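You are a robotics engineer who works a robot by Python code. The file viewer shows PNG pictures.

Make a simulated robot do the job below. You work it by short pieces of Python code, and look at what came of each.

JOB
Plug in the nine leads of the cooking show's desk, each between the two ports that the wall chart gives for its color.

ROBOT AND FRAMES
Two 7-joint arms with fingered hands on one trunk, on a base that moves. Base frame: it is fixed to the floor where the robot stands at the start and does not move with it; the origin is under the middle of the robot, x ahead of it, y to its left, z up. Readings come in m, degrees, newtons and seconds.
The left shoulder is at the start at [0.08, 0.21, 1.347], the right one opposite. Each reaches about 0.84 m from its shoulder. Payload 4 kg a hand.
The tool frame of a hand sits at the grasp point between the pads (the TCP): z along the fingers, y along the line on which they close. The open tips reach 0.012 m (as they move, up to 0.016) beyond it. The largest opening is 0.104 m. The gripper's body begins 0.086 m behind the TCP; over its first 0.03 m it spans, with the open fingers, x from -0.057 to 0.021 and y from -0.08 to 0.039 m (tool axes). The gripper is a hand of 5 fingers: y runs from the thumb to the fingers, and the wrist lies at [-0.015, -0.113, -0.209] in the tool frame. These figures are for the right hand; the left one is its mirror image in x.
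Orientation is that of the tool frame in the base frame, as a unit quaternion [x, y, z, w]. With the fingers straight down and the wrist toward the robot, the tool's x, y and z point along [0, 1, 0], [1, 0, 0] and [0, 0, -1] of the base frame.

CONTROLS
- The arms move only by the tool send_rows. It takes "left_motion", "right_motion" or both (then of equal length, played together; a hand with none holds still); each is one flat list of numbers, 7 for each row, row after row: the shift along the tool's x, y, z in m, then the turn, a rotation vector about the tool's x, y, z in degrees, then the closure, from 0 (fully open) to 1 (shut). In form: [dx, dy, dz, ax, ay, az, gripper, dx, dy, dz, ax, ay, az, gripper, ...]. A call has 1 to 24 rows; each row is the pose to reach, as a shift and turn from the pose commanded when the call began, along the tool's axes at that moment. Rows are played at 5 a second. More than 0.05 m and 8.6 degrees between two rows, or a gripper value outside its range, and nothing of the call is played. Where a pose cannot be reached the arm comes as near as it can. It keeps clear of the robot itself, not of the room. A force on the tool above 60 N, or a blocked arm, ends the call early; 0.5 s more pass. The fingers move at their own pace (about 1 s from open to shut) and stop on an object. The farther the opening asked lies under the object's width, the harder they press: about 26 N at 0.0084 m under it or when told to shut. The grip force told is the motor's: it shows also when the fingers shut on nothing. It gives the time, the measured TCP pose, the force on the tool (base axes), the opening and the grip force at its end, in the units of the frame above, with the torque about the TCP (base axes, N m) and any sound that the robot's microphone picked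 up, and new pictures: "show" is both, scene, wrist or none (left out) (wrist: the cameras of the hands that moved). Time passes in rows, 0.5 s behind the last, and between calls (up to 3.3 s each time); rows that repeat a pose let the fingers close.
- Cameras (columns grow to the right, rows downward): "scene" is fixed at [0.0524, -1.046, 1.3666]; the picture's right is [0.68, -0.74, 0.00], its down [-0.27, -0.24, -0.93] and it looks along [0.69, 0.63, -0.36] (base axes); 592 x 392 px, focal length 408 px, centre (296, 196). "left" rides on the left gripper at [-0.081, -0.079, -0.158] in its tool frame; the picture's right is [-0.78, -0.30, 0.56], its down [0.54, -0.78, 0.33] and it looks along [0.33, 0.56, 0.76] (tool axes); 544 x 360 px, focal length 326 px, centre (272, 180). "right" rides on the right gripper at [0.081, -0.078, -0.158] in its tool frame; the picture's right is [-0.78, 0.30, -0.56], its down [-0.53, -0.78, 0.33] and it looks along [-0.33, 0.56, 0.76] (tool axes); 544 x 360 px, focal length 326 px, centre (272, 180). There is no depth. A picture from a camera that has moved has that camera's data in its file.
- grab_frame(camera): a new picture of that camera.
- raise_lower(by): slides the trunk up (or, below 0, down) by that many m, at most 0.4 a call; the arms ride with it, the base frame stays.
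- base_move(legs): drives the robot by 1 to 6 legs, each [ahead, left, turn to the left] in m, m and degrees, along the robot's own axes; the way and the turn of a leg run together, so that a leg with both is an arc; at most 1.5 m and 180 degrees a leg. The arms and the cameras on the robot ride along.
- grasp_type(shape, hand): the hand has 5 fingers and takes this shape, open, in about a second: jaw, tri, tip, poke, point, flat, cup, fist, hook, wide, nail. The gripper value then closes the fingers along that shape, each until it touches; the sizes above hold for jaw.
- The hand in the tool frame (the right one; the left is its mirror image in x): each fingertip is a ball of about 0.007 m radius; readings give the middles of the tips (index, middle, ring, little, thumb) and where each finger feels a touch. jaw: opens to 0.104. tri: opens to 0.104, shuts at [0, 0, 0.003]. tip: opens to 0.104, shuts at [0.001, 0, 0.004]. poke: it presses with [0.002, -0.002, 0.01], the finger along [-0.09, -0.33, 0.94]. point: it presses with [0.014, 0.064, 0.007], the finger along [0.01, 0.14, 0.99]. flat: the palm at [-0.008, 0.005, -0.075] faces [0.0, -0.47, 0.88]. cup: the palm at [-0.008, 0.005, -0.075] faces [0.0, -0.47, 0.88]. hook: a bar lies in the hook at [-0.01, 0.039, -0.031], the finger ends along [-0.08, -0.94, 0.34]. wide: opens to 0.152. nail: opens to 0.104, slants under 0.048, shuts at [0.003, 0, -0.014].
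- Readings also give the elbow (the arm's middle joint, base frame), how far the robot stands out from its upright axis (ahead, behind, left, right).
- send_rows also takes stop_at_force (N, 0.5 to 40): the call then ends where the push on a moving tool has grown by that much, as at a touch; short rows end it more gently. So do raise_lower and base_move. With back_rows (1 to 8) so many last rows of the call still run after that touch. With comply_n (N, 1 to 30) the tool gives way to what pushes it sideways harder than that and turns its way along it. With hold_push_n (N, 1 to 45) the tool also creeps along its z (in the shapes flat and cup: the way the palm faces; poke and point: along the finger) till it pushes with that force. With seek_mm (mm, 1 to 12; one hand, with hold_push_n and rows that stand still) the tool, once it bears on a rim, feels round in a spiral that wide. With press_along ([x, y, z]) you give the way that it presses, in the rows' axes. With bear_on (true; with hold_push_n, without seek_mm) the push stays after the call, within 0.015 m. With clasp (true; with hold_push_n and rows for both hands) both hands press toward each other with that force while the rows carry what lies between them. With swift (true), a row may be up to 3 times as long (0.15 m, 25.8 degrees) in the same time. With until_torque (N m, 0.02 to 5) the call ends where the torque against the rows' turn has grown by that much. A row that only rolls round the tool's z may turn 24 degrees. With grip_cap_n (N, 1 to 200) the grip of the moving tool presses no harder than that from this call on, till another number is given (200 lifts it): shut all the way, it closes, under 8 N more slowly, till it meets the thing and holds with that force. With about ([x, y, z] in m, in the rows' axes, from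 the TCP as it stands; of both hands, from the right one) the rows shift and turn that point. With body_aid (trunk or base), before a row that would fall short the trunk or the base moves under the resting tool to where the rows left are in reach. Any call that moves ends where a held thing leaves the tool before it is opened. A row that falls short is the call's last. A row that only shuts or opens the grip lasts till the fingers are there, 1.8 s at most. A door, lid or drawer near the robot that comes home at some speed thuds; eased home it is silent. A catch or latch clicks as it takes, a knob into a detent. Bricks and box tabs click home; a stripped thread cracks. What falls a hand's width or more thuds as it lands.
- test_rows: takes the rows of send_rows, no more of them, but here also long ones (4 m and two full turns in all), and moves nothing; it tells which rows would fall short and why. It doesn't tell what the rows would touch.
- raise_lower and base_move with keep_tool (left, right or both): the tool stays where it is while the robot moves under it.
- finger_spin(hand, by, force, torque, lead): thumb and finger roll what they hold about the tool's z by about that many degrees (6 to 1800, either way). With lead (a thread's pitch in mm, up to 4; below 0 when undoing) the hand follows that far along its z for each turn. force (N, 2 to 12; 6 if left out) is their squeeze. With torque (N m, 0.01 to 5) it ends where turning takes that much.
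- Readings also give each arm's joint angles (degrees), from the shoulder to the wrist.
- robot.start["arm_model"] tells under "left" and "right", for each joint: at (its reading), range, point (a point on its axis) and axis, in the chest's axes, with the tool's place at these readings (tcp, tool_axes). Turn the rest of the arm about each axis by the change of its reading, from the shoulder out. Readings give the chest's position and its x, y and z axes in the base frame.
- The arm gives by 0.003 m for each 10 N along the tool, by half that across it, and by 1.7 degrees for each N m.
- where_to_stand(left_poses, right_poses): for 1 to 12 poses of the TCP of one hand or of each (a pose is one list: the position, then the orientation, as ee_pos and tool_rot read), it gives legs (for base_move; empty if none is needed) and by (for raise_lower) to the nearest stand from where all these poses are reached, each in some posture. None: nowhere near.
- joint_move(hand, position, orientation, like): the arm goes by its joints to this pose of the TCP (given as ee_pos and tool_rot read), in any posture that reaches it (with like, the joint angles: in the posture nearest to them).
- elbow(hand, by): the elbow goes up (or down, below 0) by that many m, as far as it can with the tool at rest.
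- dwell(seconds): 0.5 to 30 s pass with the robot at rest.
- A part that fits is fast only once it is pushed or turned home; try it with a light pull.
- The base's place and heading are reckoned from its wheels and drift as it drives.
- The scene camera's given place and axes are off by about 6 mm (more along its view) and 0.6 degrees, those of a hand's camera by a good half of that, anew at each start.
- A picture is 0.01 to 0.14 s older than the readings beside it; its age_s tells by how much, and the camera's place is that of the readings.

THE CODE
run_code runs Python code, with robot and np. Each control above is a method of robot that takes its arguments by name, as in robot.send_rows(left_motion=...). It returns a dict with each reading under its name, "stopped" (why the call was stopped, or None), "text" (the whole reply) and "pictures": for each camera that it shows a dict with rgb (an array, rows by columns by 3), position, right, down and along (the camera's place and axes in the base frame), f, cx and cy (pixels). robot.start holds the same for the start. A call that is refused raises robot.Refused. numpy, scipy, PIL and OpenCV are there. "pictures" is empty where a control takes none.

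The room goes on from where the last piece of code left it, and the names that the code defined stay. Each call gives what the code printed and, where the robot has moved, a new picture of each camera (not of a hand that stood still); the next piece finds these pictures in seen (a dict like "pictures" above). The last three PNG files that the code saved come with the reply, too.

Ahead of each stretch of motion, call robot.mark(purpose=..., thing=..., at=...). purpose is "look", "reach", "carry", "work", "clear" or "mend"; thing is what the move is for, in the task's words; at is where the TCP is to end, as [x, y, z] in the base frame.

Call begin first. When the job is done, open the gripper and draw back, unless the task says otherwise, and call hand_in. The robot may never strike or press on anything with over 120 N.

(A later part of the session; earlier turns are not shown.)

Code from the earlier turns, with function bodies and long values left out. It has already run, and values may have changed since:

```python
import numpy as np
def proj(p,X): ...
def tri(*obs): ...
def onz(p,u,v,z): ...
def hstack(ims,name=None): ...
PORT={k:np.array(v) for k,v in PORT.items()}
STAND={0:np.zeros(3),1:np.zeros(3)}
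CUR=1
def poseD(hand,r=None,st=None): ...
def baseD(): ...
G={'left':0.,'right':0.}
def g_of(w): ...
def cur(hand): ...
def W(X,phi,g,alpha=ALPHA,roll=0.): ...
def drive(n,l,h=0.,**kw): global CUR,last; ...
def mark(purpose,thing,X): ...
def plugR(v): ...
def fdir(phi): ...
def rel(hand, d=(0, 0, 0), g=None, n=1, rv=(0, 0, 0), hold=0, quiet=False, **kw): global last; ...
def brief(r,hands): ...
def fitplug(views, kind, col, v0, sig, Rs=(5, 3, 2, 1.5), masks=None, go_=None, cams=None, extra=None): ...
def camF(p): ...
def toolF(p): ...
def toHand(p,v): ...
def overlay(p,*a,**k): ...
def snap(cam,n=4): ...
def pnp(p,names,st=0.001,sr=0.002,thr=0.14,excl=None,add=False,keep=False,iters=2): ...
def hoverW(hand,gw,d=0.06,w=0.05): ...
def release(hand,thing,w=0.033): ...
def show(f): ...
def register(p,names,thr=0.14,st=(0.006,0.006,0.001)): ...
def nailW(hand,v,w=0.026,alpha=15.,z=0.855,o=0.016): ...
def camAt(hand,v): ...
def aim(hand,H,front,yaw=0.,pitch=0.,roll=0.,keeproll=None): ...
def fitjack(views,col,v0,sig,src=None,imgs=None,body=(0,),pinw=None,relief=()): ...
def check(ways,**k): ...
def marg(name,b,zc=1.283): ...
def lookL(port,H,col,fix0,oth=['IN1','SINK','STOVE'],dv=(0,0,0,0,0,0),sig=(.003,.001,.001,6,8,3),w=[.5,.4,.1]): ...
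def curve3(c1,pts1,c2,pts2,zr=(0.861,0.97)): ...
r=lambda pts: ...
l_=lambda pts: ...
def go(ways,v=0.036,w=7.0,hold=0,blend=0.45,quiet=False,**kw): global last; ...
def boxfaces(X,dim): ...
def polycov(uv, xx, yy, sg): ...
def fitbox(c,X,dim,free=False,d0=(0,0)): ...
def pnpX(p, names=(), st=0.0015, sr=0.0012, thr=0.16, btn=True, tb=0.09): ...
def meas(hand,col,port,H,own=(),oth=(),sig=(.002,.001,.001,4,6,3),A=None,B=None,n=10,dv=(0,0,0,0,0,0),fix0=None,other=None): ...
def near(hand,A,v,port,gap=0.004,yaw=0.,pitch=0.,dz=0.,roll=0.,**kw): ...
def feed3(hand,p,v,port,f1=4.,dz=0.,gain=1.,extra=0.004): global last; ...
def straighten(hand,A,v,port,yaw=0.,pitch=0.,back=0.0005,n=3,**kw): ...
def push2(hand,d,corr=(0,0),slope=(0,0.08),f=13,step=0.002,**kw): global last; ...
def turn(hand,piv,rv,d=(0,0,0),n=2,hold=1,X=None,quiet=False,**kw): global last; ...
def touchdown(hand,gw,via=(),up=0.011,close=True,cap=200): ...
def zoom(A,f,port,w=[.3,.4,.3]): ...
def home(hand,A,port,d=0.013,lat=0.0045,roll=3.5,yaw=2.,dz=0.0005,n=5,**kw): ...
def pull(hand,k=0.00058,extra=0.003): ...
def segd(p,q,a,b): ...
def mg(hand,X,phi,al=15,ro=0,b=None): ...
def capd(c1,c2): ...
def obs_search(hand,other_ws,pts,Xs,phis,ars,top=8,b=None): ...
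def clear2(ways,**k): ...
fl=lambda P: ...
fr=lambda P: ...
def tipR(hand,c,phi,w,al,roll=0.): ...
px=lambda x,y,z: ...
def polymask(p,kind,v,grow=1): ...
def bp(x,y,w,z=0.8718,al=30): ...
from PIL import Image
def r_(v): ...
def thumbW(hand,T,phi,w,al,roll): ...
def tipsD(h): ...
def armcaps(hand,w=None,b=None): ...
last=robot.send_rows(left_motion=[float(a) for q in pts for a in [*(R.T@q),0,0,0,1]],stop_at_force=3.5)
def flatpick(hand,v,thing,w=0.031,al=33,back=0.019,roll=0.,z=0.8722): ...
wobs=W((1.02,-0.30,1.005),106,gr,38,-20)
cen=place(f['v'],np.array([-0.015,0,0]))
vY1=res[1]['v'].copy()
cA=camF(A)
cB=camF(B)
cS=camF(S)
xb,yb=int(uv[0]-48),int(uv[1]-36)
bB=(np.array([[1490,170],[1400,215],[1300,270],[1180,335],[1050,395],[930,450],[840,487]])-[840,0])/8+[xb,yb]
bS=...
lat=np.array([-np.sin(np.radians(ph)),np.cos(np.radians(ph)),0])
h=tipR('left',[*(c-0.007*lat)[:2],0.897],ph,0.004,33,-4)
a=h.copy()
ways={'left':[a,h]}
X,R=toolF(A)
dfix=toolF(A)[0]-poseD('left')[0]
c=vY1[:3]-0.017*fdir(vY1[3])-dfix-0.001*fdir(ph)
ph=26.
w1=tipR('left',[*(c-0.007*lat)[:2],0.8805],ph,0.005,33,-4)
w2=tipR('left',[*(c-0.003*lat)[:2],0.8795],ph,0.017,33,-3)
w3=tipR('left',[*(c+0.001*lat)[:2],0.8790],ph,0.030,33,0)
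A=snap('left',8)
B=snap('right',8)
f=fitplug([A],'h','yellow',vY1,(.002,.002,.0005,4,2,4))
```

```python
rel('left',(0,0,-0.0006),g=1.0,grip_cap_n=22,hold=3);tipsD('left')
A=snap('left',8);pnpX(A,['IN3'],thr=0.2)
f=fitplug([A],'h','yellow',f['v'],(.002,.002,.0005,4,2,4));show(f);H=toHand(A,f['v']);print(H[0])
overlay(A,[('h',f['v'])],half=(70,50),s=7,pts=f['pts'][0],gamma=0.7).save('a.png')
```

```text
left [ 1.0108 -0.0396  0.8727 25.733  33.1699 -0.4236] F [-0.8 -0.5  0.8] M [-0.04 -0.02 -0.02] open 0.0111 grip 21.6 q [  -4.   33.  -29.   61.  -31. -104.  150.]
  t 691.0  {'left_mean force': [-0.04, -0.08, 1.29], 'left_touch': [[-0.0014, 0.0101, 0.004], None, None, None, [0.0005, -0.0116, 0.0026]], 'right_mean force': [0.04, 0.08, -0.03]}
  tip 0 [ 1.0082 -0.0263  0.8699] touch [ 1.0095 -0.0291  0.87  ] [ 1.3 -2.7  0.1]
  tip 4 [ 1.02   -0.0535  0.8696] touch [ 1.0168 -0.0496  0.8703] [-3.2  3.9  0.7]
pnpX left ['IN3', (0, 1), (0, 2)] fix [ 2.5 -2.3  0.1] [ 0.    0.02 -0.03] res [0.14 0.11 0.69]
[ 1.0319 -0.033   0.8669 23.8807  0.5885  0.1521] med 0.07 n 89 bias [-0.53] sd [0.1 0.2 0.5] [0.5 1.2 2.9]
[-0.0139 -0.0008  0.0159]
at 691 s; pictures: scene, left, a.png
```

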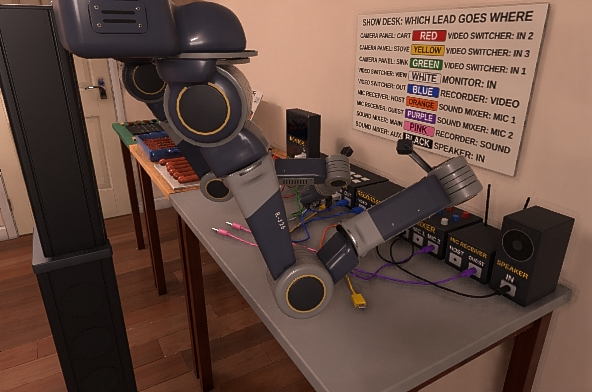

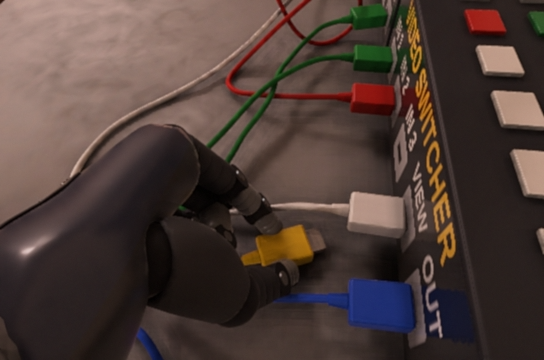

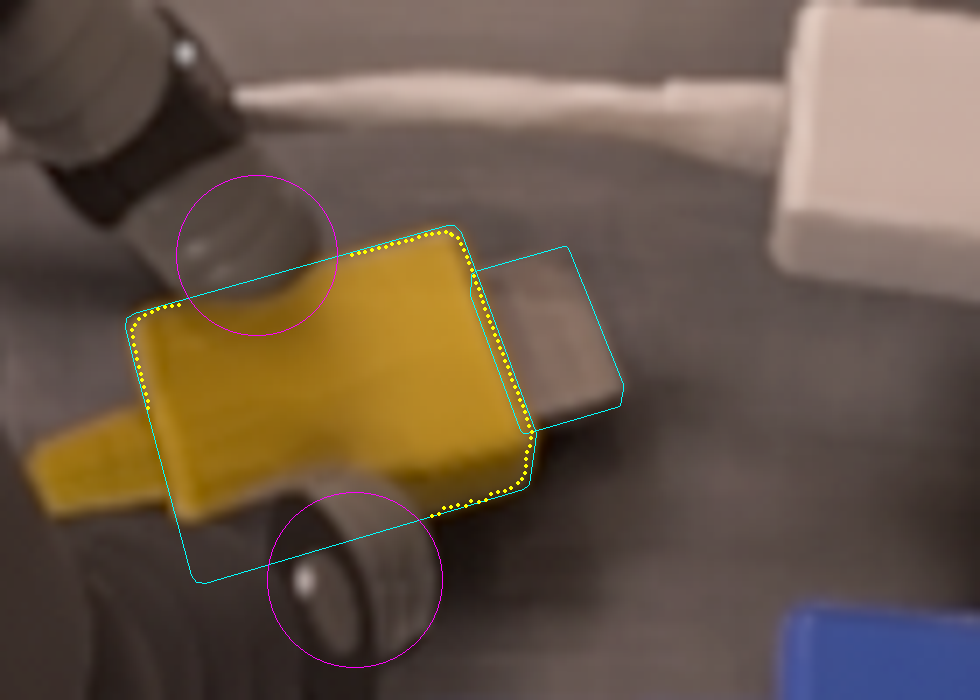

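```python
wo=aim('left',H,PORT['IN3']-[0.020,0,-0.0005]-[0.0015,-0.002,0],yaw=2.5);cl=cur('left')
L=[W((1.009,-0.044,0.885),25,1,33,0),W((1.008,-0.04,0.91),22,1,33,0),W((1.015,0.02,0.915),14,1,33,0),W((1.03,0.032,0.90),7,1,33,0),wo]
cr=cur('right')
ways={'left':L,'right':[cr+[0.0,0.002,0,0,0,0,0],wobs]}
clear2(ways,v=0.012)
if check(ways,v=0.012):
    mark('carry','yellow plug to VIDEO SWITCHER: IN 3',wo)
    go(ways,v=0.012,hold=1,grip_cap_n=200);tipsD('left')
    A,B,f=meas('left','yellow','IN3',H,own=['IN3'],oth=['SOUND','IN3'],sig=(.003,.002,.002,6,8,4))
```

```text
arm-arm clearance cm [12, 11, 11, 11, 12, 12, 13, 14, 14, 15, 15, 14, 14]
13 rows: ['every row is in reach']
left [ 1.0424  0.0303  0.8921  4.7098 32.2803 -0.3681] F [-0.1  0.6 -0.1] M [-0.02  0.02  0.04] open 0.0097 grip 26.1 q [ 14.  25. -31.  76. -33. -85. 121.]
right [  1.0213  -0.2992   1.0032 105.9458  38.0974 -19.6207] F [0.  0.  0.1] M [ 0.01 -0.04  0.  ] open 0.0222 grip 0.0 q [ 17.  22. -19.  88.  56. -61. -11.]
  t 694.7  {'left_touch': [[-0.0007, 0.0096, 0.0045], None, None, None, [-0.0003, -0.0119, 0.0032]]}
  tip 0 [1.0443 0.0434 0.8894] touch [1.0446 0.0401 0.8886] [ 0.3 -3.3 -0.8]
  tip 4 [1.0459 0.0169 0.8901] touch [1.0453 0.0186 0.8896] [-0.5  1.7 -0.5]
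pnpX left ['IN3', (0, 0), (0, 1), (0, 2), (0, 3), (1, 0), (1, 2)] fix [ 1.  -1.1  0.4] [-0.05  0.04  0.  ] res [0.37 0.33 0.26 0.36 0.51 0.37 0.22]
pnpX right ['SOUND'] fix [ 0.8 -0.3  0.3] [-0.   -0.01 -0.01] res [0.02]
[ 1.0638  0.0288  0.8843  2.1955  0.1144 -1.0283] med 0.11 n 114 bias [-0.42 -0.23] sd [0.1 0.3 0.5] [0.8 1.7 2.6]
pred [ 1.0641  0.0283  0.8848  2.942  -0.1894  0.1317]  tip-port mm [-12.2   1.1   0.1]
at 695 s; pictures: scene, right, left, a.png
```

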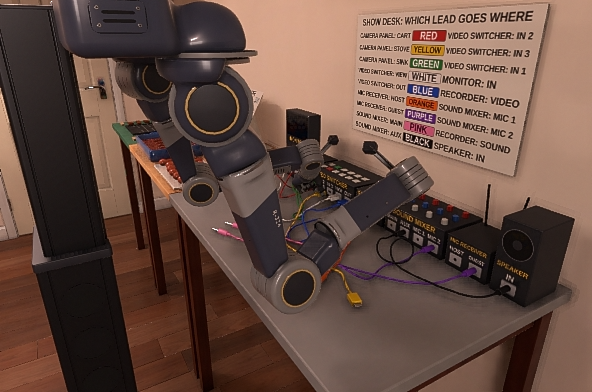

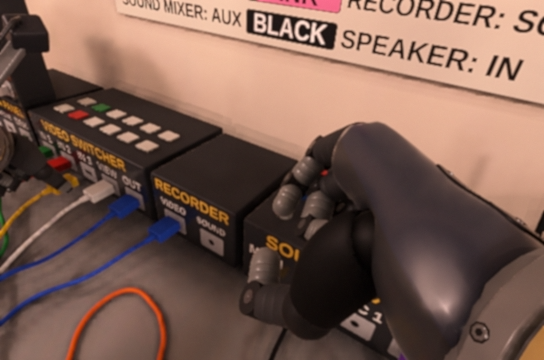

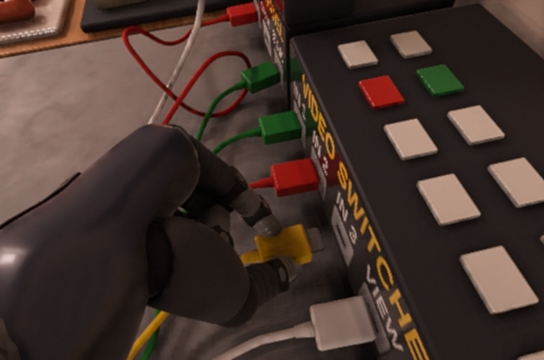

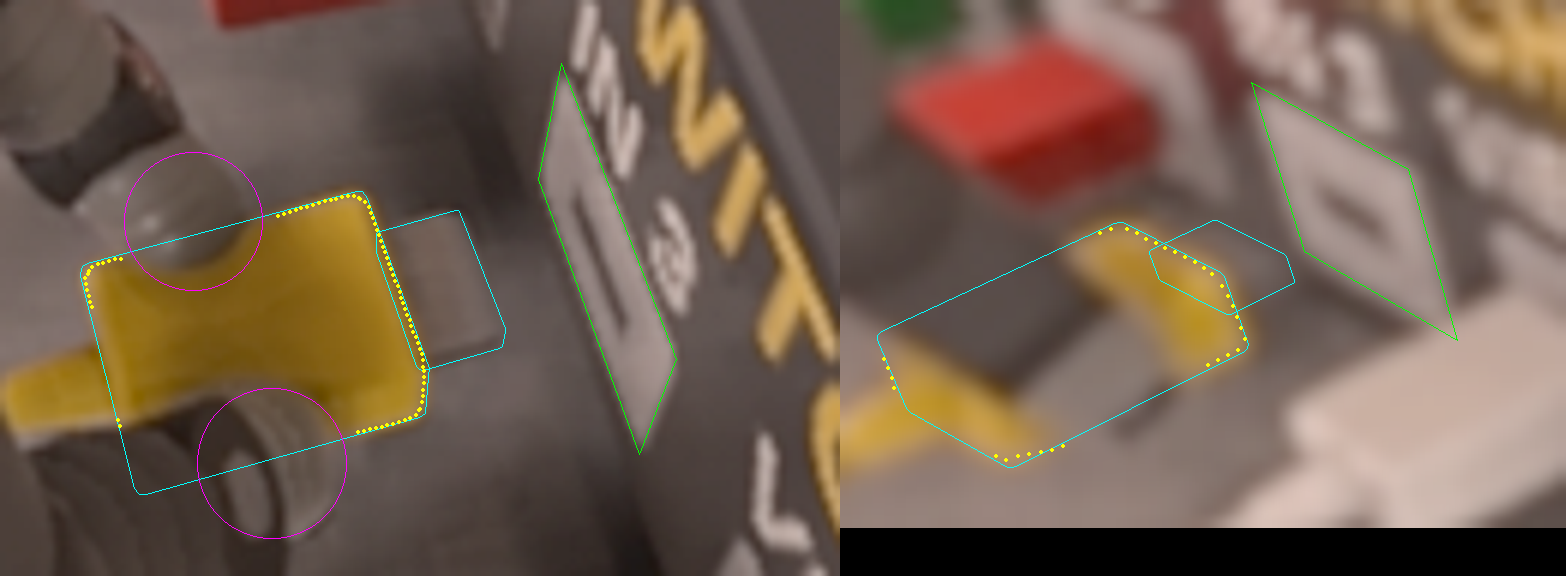

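```python
mark('work','yellow plug into VIDEO SWITCHER: IN 3',wo+[0.02,0,0,0,0,0,0])
v=f['v'].copy();v[1]-=0.0003
H=toHand(A,f['v']);feed3('left',A,v,'IN3',f1=2.5,dz=0.0007)
A,B,f=meas('left','yellow','IN3',H,own=[],oth=['SOUND'],fix0=A['fix'],dv=(-0.001,0,0,-2,0,0),sig=(.002,.0015,.001,6,6,3))
```

```text
left [ 1.0591  0.0279  0.8912  4.7098 32.2803 -0.3681] F [ 0.6  0.3 -0.2] M [-0.03  0.01  0.02] open 0.0097 grip 25.9 q [ 13.  28. -30.  72. -32. -84. 122.]
  t 696.9 stopped in row 5 (left hand): the force on the tool changed by as much as was asked; the commanded pose now lies on the row's line, as far along as the tool got {'left_touch': [[-0.0001, 0.0105, 0.0039], None, None, None, [0.0009, -0.011, 0.0031]]}
pnpX left [(0, 0), (0, 1), (0, 2), (0, 3), (0, 4), (1, 0), (1, 2), (1, 3)] fix [ 1.6 -1.5  0.5] [-0.04  0.    0.07] res [0.17 0.11 0.05 0.08 0.16 0.52 0.06 0.09]
pnpX right ['SOUND'] fix [ 0.9 -1.2 -0.1] [-0.01 -0.01 -0.01] res [0.02]
[ 1.0782  0.0285  0.8844  1.4769  0.2279 -1.7439] med 0.14 n 117 bias [-0.39 -0.15] sd [0.1 0.2 0.5] [0.8 1.7 2.3]
pred [ 1.0774  0.0287  0.8844  0.1876  0.1524 -1.0038]  tip-port mm [2.2 0.7 0.3]
at 697 s; pictures: scene, left, a.png
```

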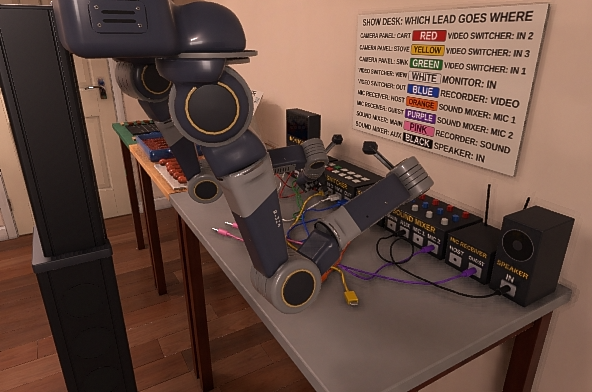

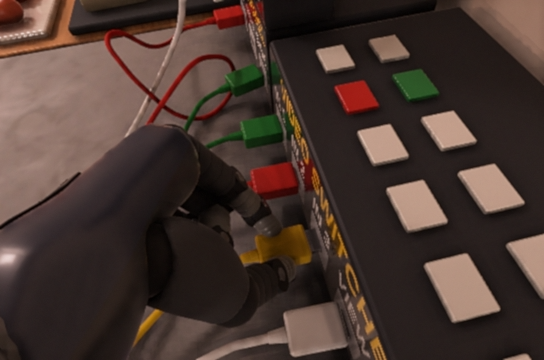

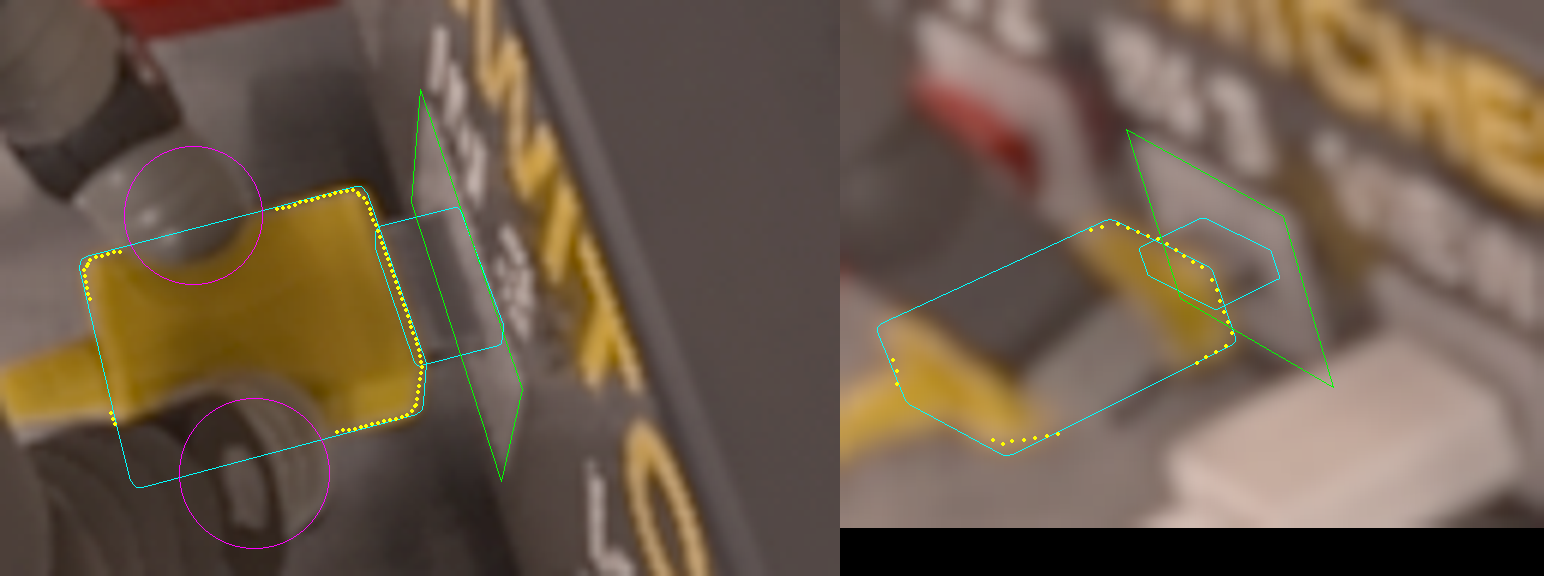

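```python
home('left',A,'IN3',d=0.0145,roll=1.5,dz=0.0003,lat=0.004);tipsD('left');print(last.get('heard'))
A,B,f=meas('left','yellow','IN3',toHand(A,f['v']),own=[],oth=['SOUND'],fix0=A['fix'],sig=(.004,.002,.0015,6,6,4),dv=(-0.002,0,0,-3,0,0))
```

```text
left [ 1.0661  0.0269  0.8918  7.0484 31.7232 -1.4539] F [-12.1   3.6   1.4] M [0.02 0.02 0.09] open 0.0084 grip 26.1 q [ 10.  31. -29.  68. -30. -86. 124.]
  t 698.2  {'left_touch': [[-0.0002, 0.0111, 0.0041], None, None, None, [0.0016, -0.0099, 0.0032]], 'heard': 'snap'}
  tip 0 [1.0665 0.0393 0.8888] touch [1.0671 0.0381 0.8881] [ 0.6 -1.3 -0.6]
  tip 4 [1.0664 0.0142 0.889 ] touch [1.0677 0.017  0.8885] [ 1.2  2.8 -0.5]
snap
pnpX left [(0, 0), (0, 2), (0, 3), (0, 4), (1, 0), (1, 2), (1, 3)] fix [ 1.8 -1.9  0.1] [-0.   -0.   -0.01] res [0.11 0.11 0.08 0.06 0.17 0.08 0.05]
pnpX right ['SOUND'] fix [ 1.2 -0.3  0.5] [-0.   -0.01 -0.01] res [0.02]
[ 1.0847  0.0281  0.8841  2.325   1.4565 -2.2397] med 0.2 n 117 bias [-0.27 -0.32] sd [0.1 0.2 0.5] [0.7 1.6 2.8]
pred [ 1.0843  0.0274  0.8846  0.8164 -0.306  -3.0276]  tip-port mm [8.7 0.4 0.1]
at 698 s; pictures: scene, left, a.png
```

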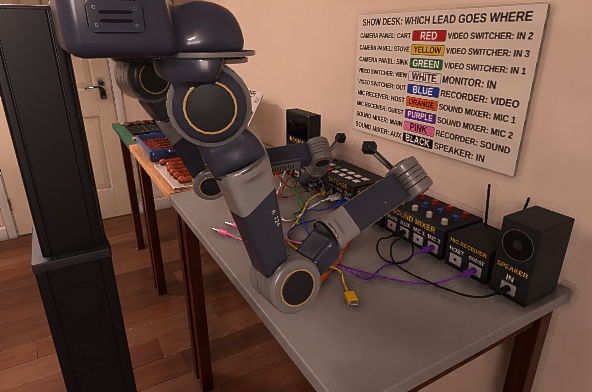

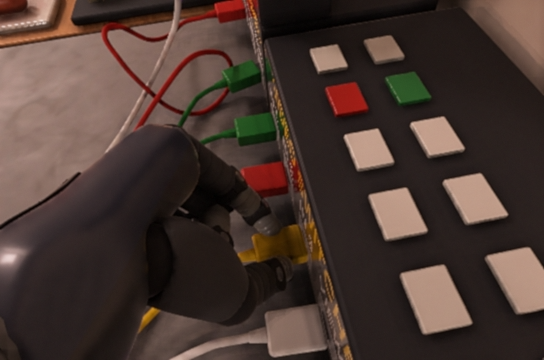

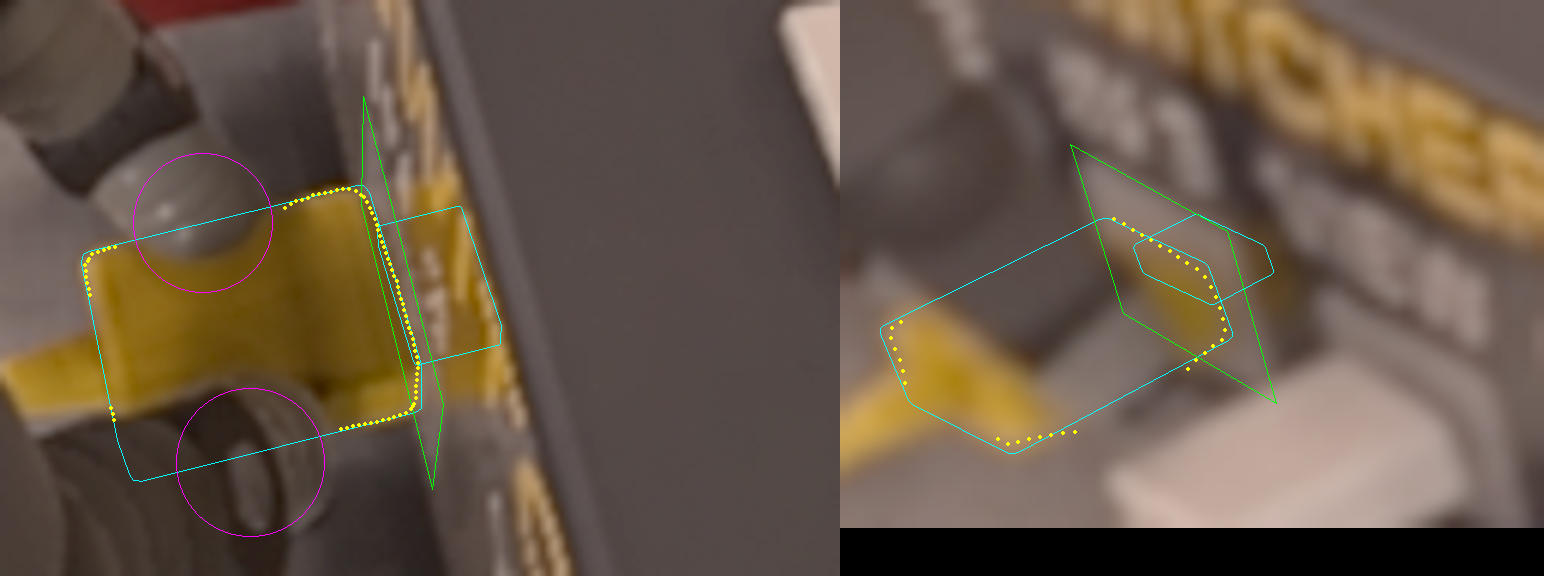

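```python
ok=pull('left');print(ok)
if ok: release('left','yellow plug',0.028)
S=snap('scene',8);Image.fromarray(S['rgb']).crop((200,150,440,320)).resize((1440,1020),Image.LANCZOS).save('a.png')
```

```text
pull from -12.2 to [ 1.9  1.  -1.3] moved mm -3.4 None
True
at 701 s; pictures: scene, left, a.png
```

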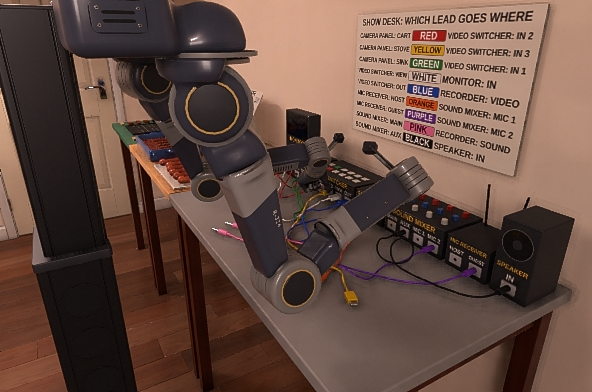

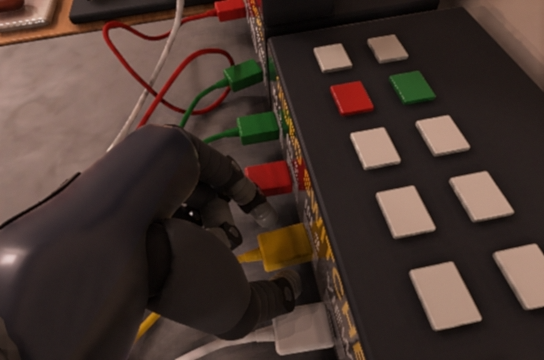

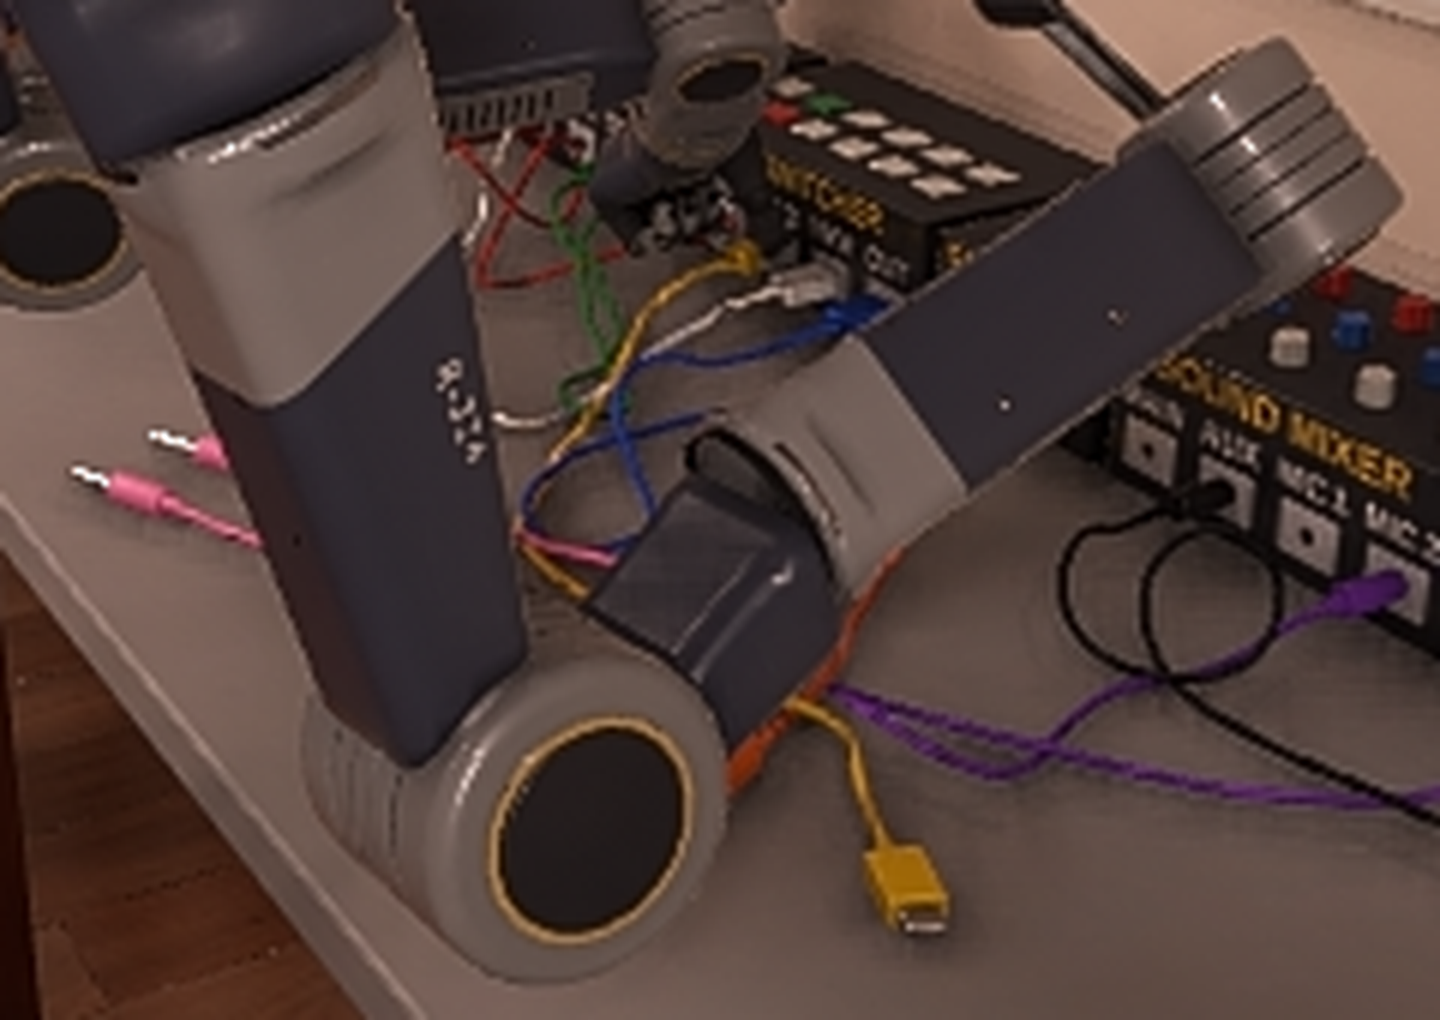

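```python
print(baseD(),last.get('chest_pos'),[k for k in last if 'chest' in k or 'stand' in k])
def tcpJ(hand,front,phi,z,al=15): return nailW(hand,np.array([*front,0,phi,0,0]),alpha=al,z=z)[:3]
T=[('O1',(0.737,-0.368),220,0.855),('O2',(0.772,-0.372),205,0.855),('P1',(0.735,-0.03),110,0.855),('P2',(0.685,-0.04),107,0.855)]
Pp=[('HOST',-0.477),('MIC1',-0.362),('MAIN',-0.266),('SOUND',-0.195)]
for b in [(0.458,-0.251,0),(0.46,-0.15,0),(0.40,-0.15,0),(0.46,-0.20,0),(0.40,-0.2,0),(0.44,-0.17,-10),(0.44,-0.2,10),(0.46,-0.1,0)]:
    b=np.array(b,float);o=[]
    for h in ('right','left'):
        r={k:mg(h,tcpJ(h,fr,ph,z),ph if h=='right' else ph-360,15,0,b) for k,fr,ph,z in T}
        for k,l in Pp: r[k]=min(mg(h,tcpJ(h,(n,l),0,0.872),0,15,s*8,b) for n in (1.04,1.09) for s in ([1] if h=='right' else [-1]))
        if h=='left': r['Y2']=mg(h,(0.82,-0.45,0.873),-110,33,0,b);r['STOVE']=min(mg(h,(n,0.243,0.89),0,33,0,b) for n in (1.03,1.07))
        print(b,h,r)
```

```text
[ 0.4578 -0.2519 -0.1164] None ['stands out', 'chest position', 'chest axes']
[ 0.458 -0.251  0.   ] right {'O1': 5, 'O2': 7, 'P1': 46, 'P2': 40, 'HOST': 27, 'MIC1': 23, 'MAIN': 18, 'SOUND': -82}
[ 0.458 -0.251  0.   ] left {'O1': 46, 'O2': 42, 'P1': 4, 'P2': -192, 'HOST': -423, 'MIC1': -292, 'MAIN': 1, 'SOUND': 28, 'Y2': 61, 'STOVE': 59}
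[ 0.46 -0.15  0.  ] right {'O1': 5, 'O2': 10, 'P1': 42, 'P2': 38, 'HOST': 33, 'MIC1': 26, 'MAIN': 23, 'SOUND': 22}
[ 0.46 -0.15  0.  ] left {'O1': 55, 'O2': 51, 'P1': 16, 'P2': 0, 'HOST': -615, 'MIC1': -372, 'MAIN': -298, 'SOUND': -44, 'Y2': 56, 'STOVE': 55}
[ 0.4  -0.15  0.  ] right {'O1': 16, 'O2': 14, 'P1': 48, 'P2': 41, 'HOST': 29, 'MIC1': 26, 'MAIN': 9, 'SOUND': -183}
[ 0.4  -0.15  0.  ] left {'O1': 55, 'O2': 52, 'P1': 16, 'P2': 17, 'HOST': -675, 'MIC1': -433, 'MAIN': -406, 'SOUND': -311, 'Y2': 53, 'STOVE': 49}
[ 0.46 -0.2   0.  ] right {'O1': 4, 'O2': 6, 'P1': 49, 'P2': 45, 'HOST': 30, 'MIC1': 24, 'MAIN': 23, 'SOUND': 11}
[ 0.46 -0.2   0.  ] left {'O1': 53, 'O2': 47, 'P1': 12, 'P2': -151, 'HOST': -548, 'MIC1': -294, 'MAIN': -104, 'SOUND': 15, 'Y2': 60, 'STOVE': 59}
[ 0.4 -0.2  0. ] right {'O1': 16, 'O2': 14, 'P1': 52, 'P2': 49, 'HOST': 29, 'MIC1': 20, 'MAIN': -158, 'SOUND': -139}
[ 0.4 -0.2  0. ] left {'O1': 52, 'O2': 47, 'P1': 16, 'P2': 15, 'HOST': -619, 'MIC1': -369, 'MAIN': -355, 'SOUND': -135, 'Y2': 62, 'STOVE': 46}
[  0.44  -0.17 -10.  ] right {'O1': 17, 'O2': 15, 'P1': 52, 'P2': 46, 'HOST': 31, 'MIC1': 24, 'MAIN': -20, 'SOUND': -127}
[  0.44  -0.17 -10.  ] left {'O1': 53, 'O2': 48, 'P1': -4, 'P2': -158, 'HOST': -500, 'MIC1': -293, 'MAIN': -92, 'SOUND': 20, 'Y2': 63, 'STOVE': 58}
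[ 0.44 -0.2  10.  ] right {'O1': -59, 'O2': -8, 'P1': 46, 'P2': 42, 'HOST': 31, 'MIC1': 24, 'MAIN': 22, 'SOUND': 22}
[ 0.44 -0.2  10.  ] left {'O1': 53, 'O2': 49, 'P1': 16, 'P2': 17, 'HOST': -626, 'MIC1': -378, 'MAIN': -356, 'SOUND': -258, 'Y2': 56, 'STOVE': 47}
[ 0.46 -0.1   0.  ] right {'O1': 7, 'O2': 12, 'P1': 35, 'P2': 31, 'HOST': 37, 'MIC1': 29, 'MAIN': 24, 'SOUND': 23}
[ 0.46 -0.1   0.  ] left {'O1': 57, 'O2': 56, 'P1': 17, 'P2': 15, 'HOST': -672, 'MIC1': -473, 'MAIN': -300, 'SOUND': -269, 'Y2': 51, 'STOVE': 50}
at 701 s; pictures: none, as the robot has not moved
```

```python
b2=np.array([0.45,-0.11,0.]);off=np.array([baseD()[0]-b2[0],baseD()[1]-b2[1],0])
gO=nailW('right',np.array([0.737,-0.368,0,214,0,0]));hO=hoverW('right',gO,0.085,0.026);print(gO,hO,mg('right',gO[:3],214,15,0,b2),mg('right',hO[:3],214,15,0,b2))
oL=W((0.95,-0.05,1.02),-108,G['left'],33,12);print(mg('left',oL[:3],-108,33,12,b2))
c=camAt('left',oL);print([np.round(proj(c,np.array(x))) for x in [PORT['SOUND'],PORT['MAIN'],PORT['HOST'],(0.75,-0.36,0.866),(0.85,-0.25,0.866),(0.8,-0.15,0.866)]])
sh=lambda w:w+[*off,0,0,0,0]
cl=cur('left');cr=cur('right')
ways={'left':[W((1.04,0.027,0.95),3,G['left'],33,0),W((0.99,-0.06,1.01),-45,G['left'],33,5),sh(oL)],'right':[W((0.93,-0.42,1.02),140,g_of(0.026),28,-10),W((0.82,-0.50,0.99),185,g_of(0.026),18,0),sh(hO)]}
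clear2(ways);check(ways)
```

```text
[  0.7485  -0.3596   0.855  214.      15.       0.       0.75  ] [  0.7544  -0.3968   0.9312 214.      15.       0.       0.75  ] 9 19
34
[array([318., 180.]), array([358., 156.]), array([455.,  99.]), array([728., 316.]), array([530., 301.]), array([529., 436.])]
arm-arm clearance cm [14, 16, 18, 21, 23, 25, 27, 28, 29, 29, 29, 29, 29, 29, 29, 29, 29, 29, 29, 29]
20 rows: ['every row is in reach']
at 701 s; pictures: scene
```

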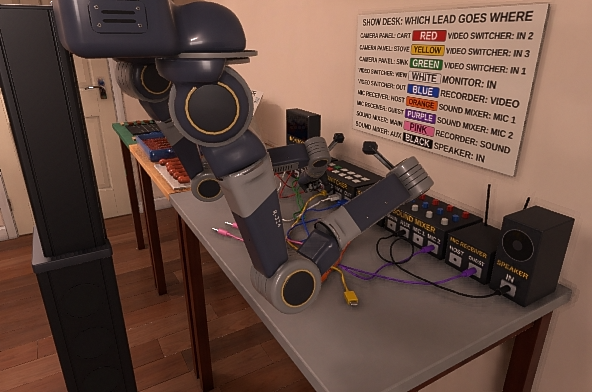

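```python
pts=[np.array(x) for x in [(0.85,-0.25,0.866),(0.76,-0.35,0.866),(0.79,-0.16,0.866),(0.98,-0.2,0.866)]]
out=[]
for X in [(n,l,z) for n in (0.85,0.9,0.95,1.0) for l in (-0.15,-0.08,0.0) for z in (1.0,1.06)]:
  for ph in (-110,-130,-150,-170):
    for al,ro in [(33,0),(20,0),(33,-15),(15,-15),(10,0)]:
        w=W(X,ph,0.7,al,ro);c=camAt('left',w);uv=np.array([proj(c,x) for x in pts])
        if uv[:,1].min()<15 or uv[:,1].max()>345 or uv[:,0].max()>530 or uv[:,0].min()<30 or np.any((uv[:,0]<315)&(uv[:,1]>115)): continue
        m=mg('left',X,ph,al,ro,b2)
        if m>12: out.append((round(float(np.linalg.norm(c['position']-pts[0])),3),X,ph,al,ro,m,round(float(capd(armcaps('left',w,b2),armcaps('right',gO,b2))),2)))
for r in sorted(out)[:12]: print(r)
wH=nailW('right',np.array([1.04,-0.477,0,0,0,0]),z=0.872);wH[5]=8
obs_search('left',[wH],[PORT['HOST']+[-0.03,0,0],PORT['HOST'],PORT['MIC1']],[(n,l,z) for n in (0.96,1.0,1.03) for l in (-0.26,-0.2,-0.14) for z in (0.99,1.02)],(-90,-100,-118,-135),[(38,20),(45,0),(30,20),(45,30)],b=b2)
```

```text
(0.413, (1.0, -0.15, 1.06), -170, 15, -15, 14, 0.19)
(0.414, (1.0, -0.08, 1.0), -150, 33, 0, 20, 0.26)
(0.423, (1.0, -0.15, 1.06), -170, 20, 0, 18, 0.2)
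(0.428, (0.85, 0.0, 1.0), -130, 33, -15, 13, 0.28)
(0.429, (0.85, 0.0, 1.0), -150, 33, -15, 22, 0.27)
(0.43, (0.9, 0.0, 1.0), -130, 33, -15, 16, 0.29)
(0.432, (0.9, 0.0, 1.0), -150, 33, -15, 19, 0.29)
(0.441, (0.95, 0.0, 1.0), -150, 33, -15, 14, 0.29)
(0.451, (0.85, 0.0, 1.06), -130, 15, -15, 25, 0.29)
(0.455, (1.0, -0.08, 1.06), -170, 20, 0, 16, 0.26)
(0.461, (1.0, -0.08, 1.06), -150, 33, 0, 18, 0.26)
(0.466, (1.0, 0.0, 1.0), -150, 33, 0, 16, 0.29)
(0.381, (1.03, -0.26, 0.99), -100, 30, 20, 72, 0.0, 0.068, [481.0, 207.0], [0.4, -0.65, -0.65])
(0.382, (1.03, -0.26, 0.99), -90, 38, 20, 70, 0.0, 0.067, [489.0, 248.0], [0.41, -0.65, -0.64])
(0.387, (1.03, -0.26, 0.99), -90, 45, 30, 72, 0.002, 0.072, [477.0, 278.0], [0.45, -0.7, -0.56])
(0.394, (1.03, -0.26, 0.99), -100, 38, 20, 71, 0.003, 0.075, [453.0, 225.0], [0.37, -0.69, -0.62])
(0.399, (1.03, -0.26, 0.99), -90, 45, 0, 61, 0.007, 0.078, [442.0, 230.0], [0.25, -0.68, -0.69])
(0.4, (1.03, -0.26, 0.99), -100, 45, 30, 68, 0.006, 0.078, [440.0, 258.0], [0.41, -0.74, -0.54])
(0.401, (1.03, -0.26, 0.99), -118, 30, 20, 64, 0.006, 0.074, [416.0, 181.0], [0.34, -0.71, -0.62])
(0.405, (1.03, -0.26, 1.02), -90, 45, 30, 68, 0.001, 0.064, [470.0, 302.0], [0.43, -0.67, -0.61])
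at 701 s; pictures: none, as the robot has not moved
```

```python
oL=W((0.985,-0.06,1.01),-145,G['left'],33,0)
hO=hoverW('right',gO,0.095,0.026)
ways={'left':[W((1.04,0.027,0.95),3,G['left'],33,0),W((1.0,-0.07,1.01),-55,G['left'],33,0),sh(oL)],'right':[W((0.93,-0.42,1.02),140,g_of(0.026),28,-10),W((0.82,-0.50,0.99),185,g_of(0.026),18,0),sh(hO)]}
clear2(ways)
if check(ways):
    mark('reach','orange plug',gO)
    go(ways)
    if not last['stopped']: drive(*b2)
    brief(last,['left','right']);print(last['chest position'])
A=snap('right',8);B=snap('left',8);S=snap('scene',6)
Image.fromarray(A['rgb']).resize((1088,720),Image.LANCZOS).save('a.png');Image.fromarray(B['rgb']).resize((1360,900),Image.LANCZOS).save('b.png')
```

```text
arm-arm clearance cm [14, 15, 18, 20, 23, 25, 27, 28, 29, 29, 29, 29, 29, 29, 29, 29, 29, 29, 29, 29, 29, 29, 29, 29, 29]
25 rows: ['every row is in reach']
left [   0.9922   -0.2016    1.0106 -145.144    33.1457   -0.128 ] F [ 0.4 -0.1  0. ] M [-0.02  0.04 -0.01] open 0.03 grip 0.0 q [ 18.  53. -34.  59.  74. -91. -24.]
right [  0.7625  -0.5409   0.9389 213.5634  14.9317  -0.2541] F [0.1 0.3 0.2] M [ 0.   -0.01  0.01] open 0.0249 grip 0.0 q [  70.   64.  -94.   90.   98. -106.  -94.]
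  t 707.2  
base [ 0.4487 -0.1064 -0.4164] None
left [   0.985    -0.0573    1.0089 -145.2527   33.1507   -0.0957] F [-0.6  0.5  0.1] M [-0.01 -0.    0.  ] open 0.03 grip 0.1 q [ 18.  53. -34.  59.  74. -91. -24.]
right [  0.7558  -0.3966   0.9389 213.3237  14.9206  -0.3373] F [ 0.2 -0.   0. ] M [ 0.06 -0.    0.04] open 0.0249 grip 0.0 q [  70.   64.  -94.   90.   98. -106.  -94.]
  t 709.2  
[0.4164, -0.2195, 1.2804]
at 709 s; pictures: scene, right, left, a.png, b.png
```

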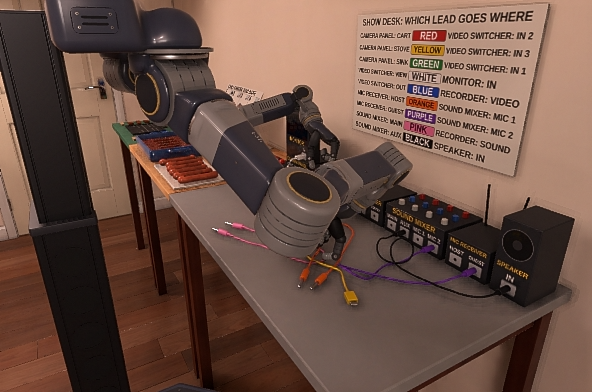

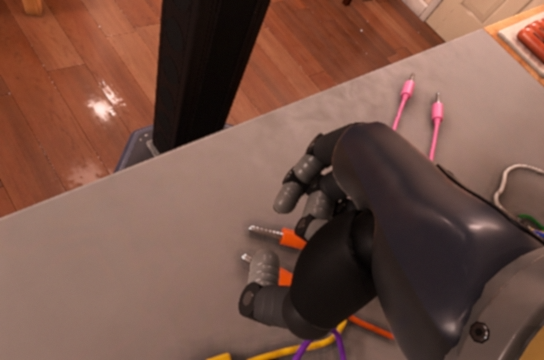

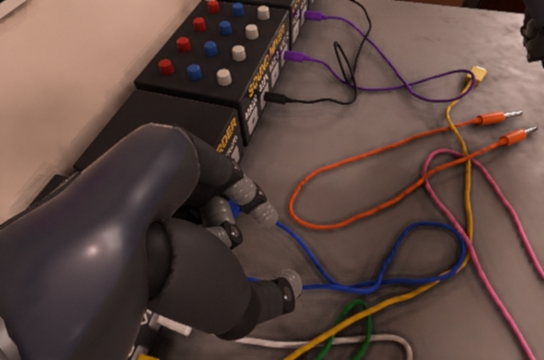

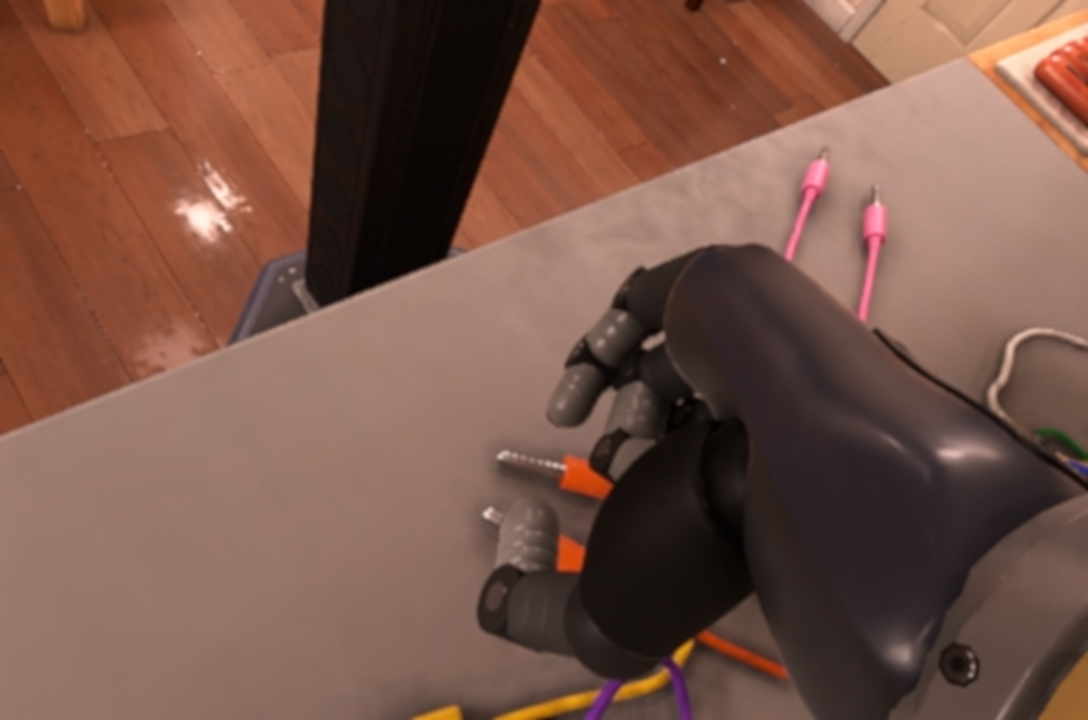

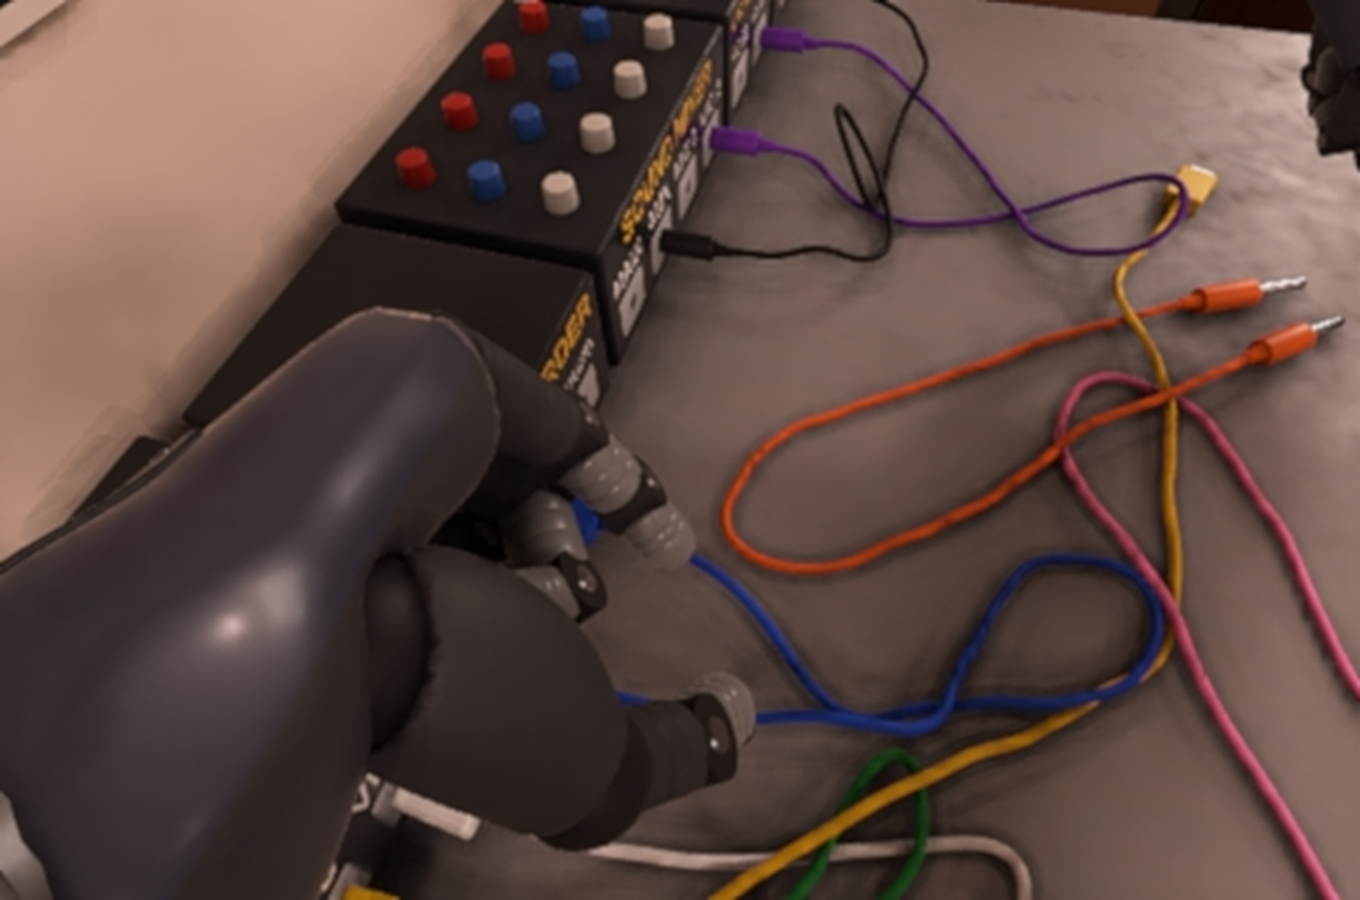

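```python
print(STAND[CUR]);B0=dict(B)
try: pnp(B0,['MAIN','MIC1','HOST'],st=(0.006,0.006,0.001),sr=0.004,thr=0.25,iters=3)
except Exception as e: print(e)
cA=camF(A);cB=camF(B);z=0.8675
def jv(c,tip,back):
    t=onz(c,*tip,z);b=onz(c,*back,z);ph=np.degrees(np.arctan2(*(t-b)[1::-1]));return np.array([*(t-0.029*fdir(ph)),ph,0,0])
vO1=jv(cB,(1344/2.5,320/2.5),(1250/2.5,356/2.5));vO2=jv(cB,(1305/2.5,281/2.5),(1190/2.5,301/2.5));print(vO1,vO2)
v1=jv(cA,(498/2,456/2),(605/2,483/2));print(v1)
f=fitjack([A,B],'orange',v1,(.003,.003,.0004,6,1,.01),body=(0,1));show(f);print(f['cres'])
hstack([overlay(A,[('j',f['v'])],half=(60,45),s=6,pts=np.concatenate([f['pts'][0],f['cpts'][0]])),overlay(B,[('j',f['v'])],half=(32,24),s=11,pts=np.concatenate([f['pts'][1],f['cpts'][1]]))],'a.png')
```

```text
[-0.0083 -0.0154  0.0189]
pnp left [('MAIN', 0.11), ('MIC1', 0.09), ('HOST', 0.11)] dropped [] fix [ 0.   1.5 -0.2] [0.08 0.02 0.18] res [0.05 0.03 0.04]
[   0.755    -0.347     0.8675 -140.7977    0.        0.    ] [   0.7737   -0.377     0.8675 -151.9273    0.        0.    ]
[   0.7537   -0.3476    0.8675 -135.3896    0.        0.    ]
[   0.7555   -0.3479    0.8678 -134.3177   -0.346     0.    ] med 0.3 n 81 bias [-1.02  0.4 ] sd [0.4 0.5 0.3] [0.7 0.9 0. ]
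[ 0.4  0.3 -0.4 -0.   0.2]
at 709 s; pictures: a.png
```

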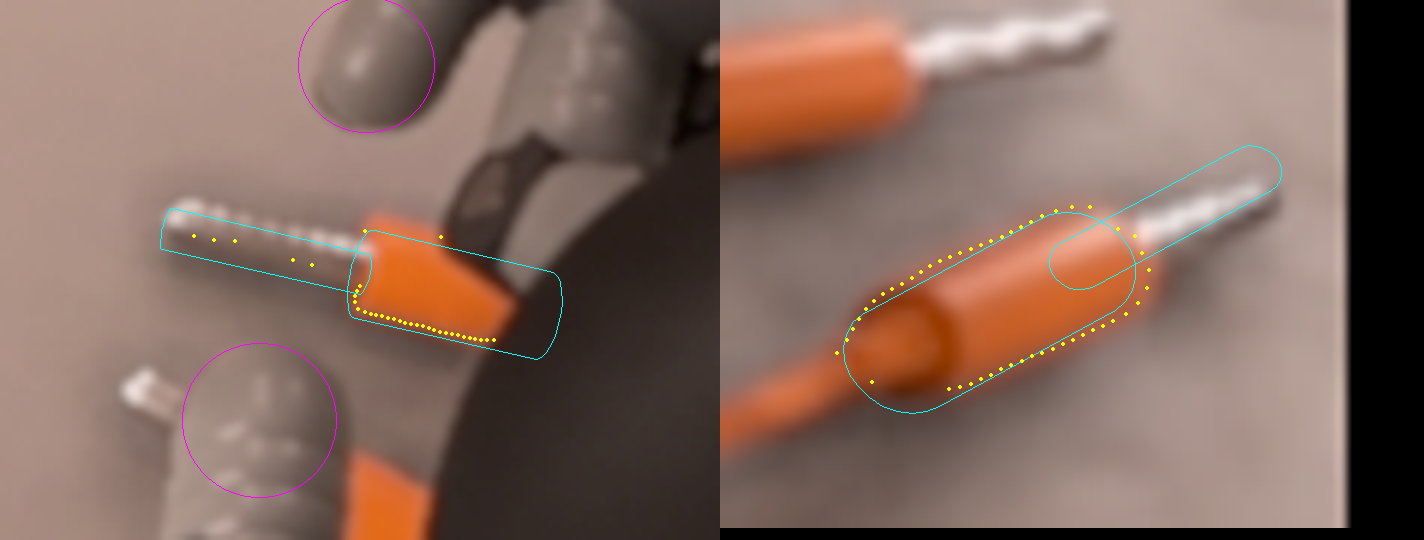

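```python
register(B,['MAIN','MIC1','HOST'],thr=0.25)
cA=camF(A);cB=camF(B)
tipX=tri((cA,249.5,229.5),(cB,537.5,128.3));frX=tri((cA,281.5,236.5),(cB,524.3,133.3));print(tipX,frX)
v1=jv(cA,(498/2,458/2),(605/2,484/2));v1[4]=-5
f=fitjack([A,B],'orange',v1,(.003,.003,.002,6,6,.01),body=(0,1));show(f);print(f['cres'])
hstack([overlay(A,[('j',f['v'])],half=(60,45),s=6,pts=np.concatenate([f['pts'][0],f['cpts'][0]])),overlay(B,[('j',f['v'])],half=(32,24),s=11,pts=np.concatenate([f['pts'][1],f['cpts'][1]]))],'a.png')
for ph in (214,218,222): 
    g=nailW('right',np.array([*f['v'][:3],ph,0,0]));print(ph,mg('right',g[:3],ph,15,0));check({'right':[g+[0,0,0.02,0,0,0,0],g-[0,0,0.004,0,0,0,0]]})
```

```text
pnp left [('MAIN', 0.11), ('MIC1', 0.09), ('HOST', 0.11)] dropped [] fix [ 0.   1.5 -0.2] [0.08 0.02 0.18] res [0.05 0.03 0.04]
pnp left [('MAIN', 0.11), ('MIC1', 0.09), ('HOST', 0.11)] dropped [] fix [-0.1  0.  -0.4] [0.06 0.02 0.01] res [0.04 0.03 0.03]
(array([ 0.734 , -0.3658,  0.8649]), [[-0.3, -1.5], [-1.2, -0.2]]) (array([ 0.7542, -0.3468,  0.8698]), [[-0.5, -2.0], [-1.7, -0.3]])
[   0.7567   -0.3454    0.868  -134.8264   -7.3491    0.    ] med 0.24 n 101 bias [0.45 0.33] sd [0.3 0.3 0.3] [0.7 1.5 0. ]
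[ 0.8  0.7 -0.1  0.2]
214 14
6 rows: ['every row is in reach']
218 14
6 rows: ['every row is in reach']
222 15
6 rows: ['every row is in reach']
at 709 s; pictures: scene, a.png
```

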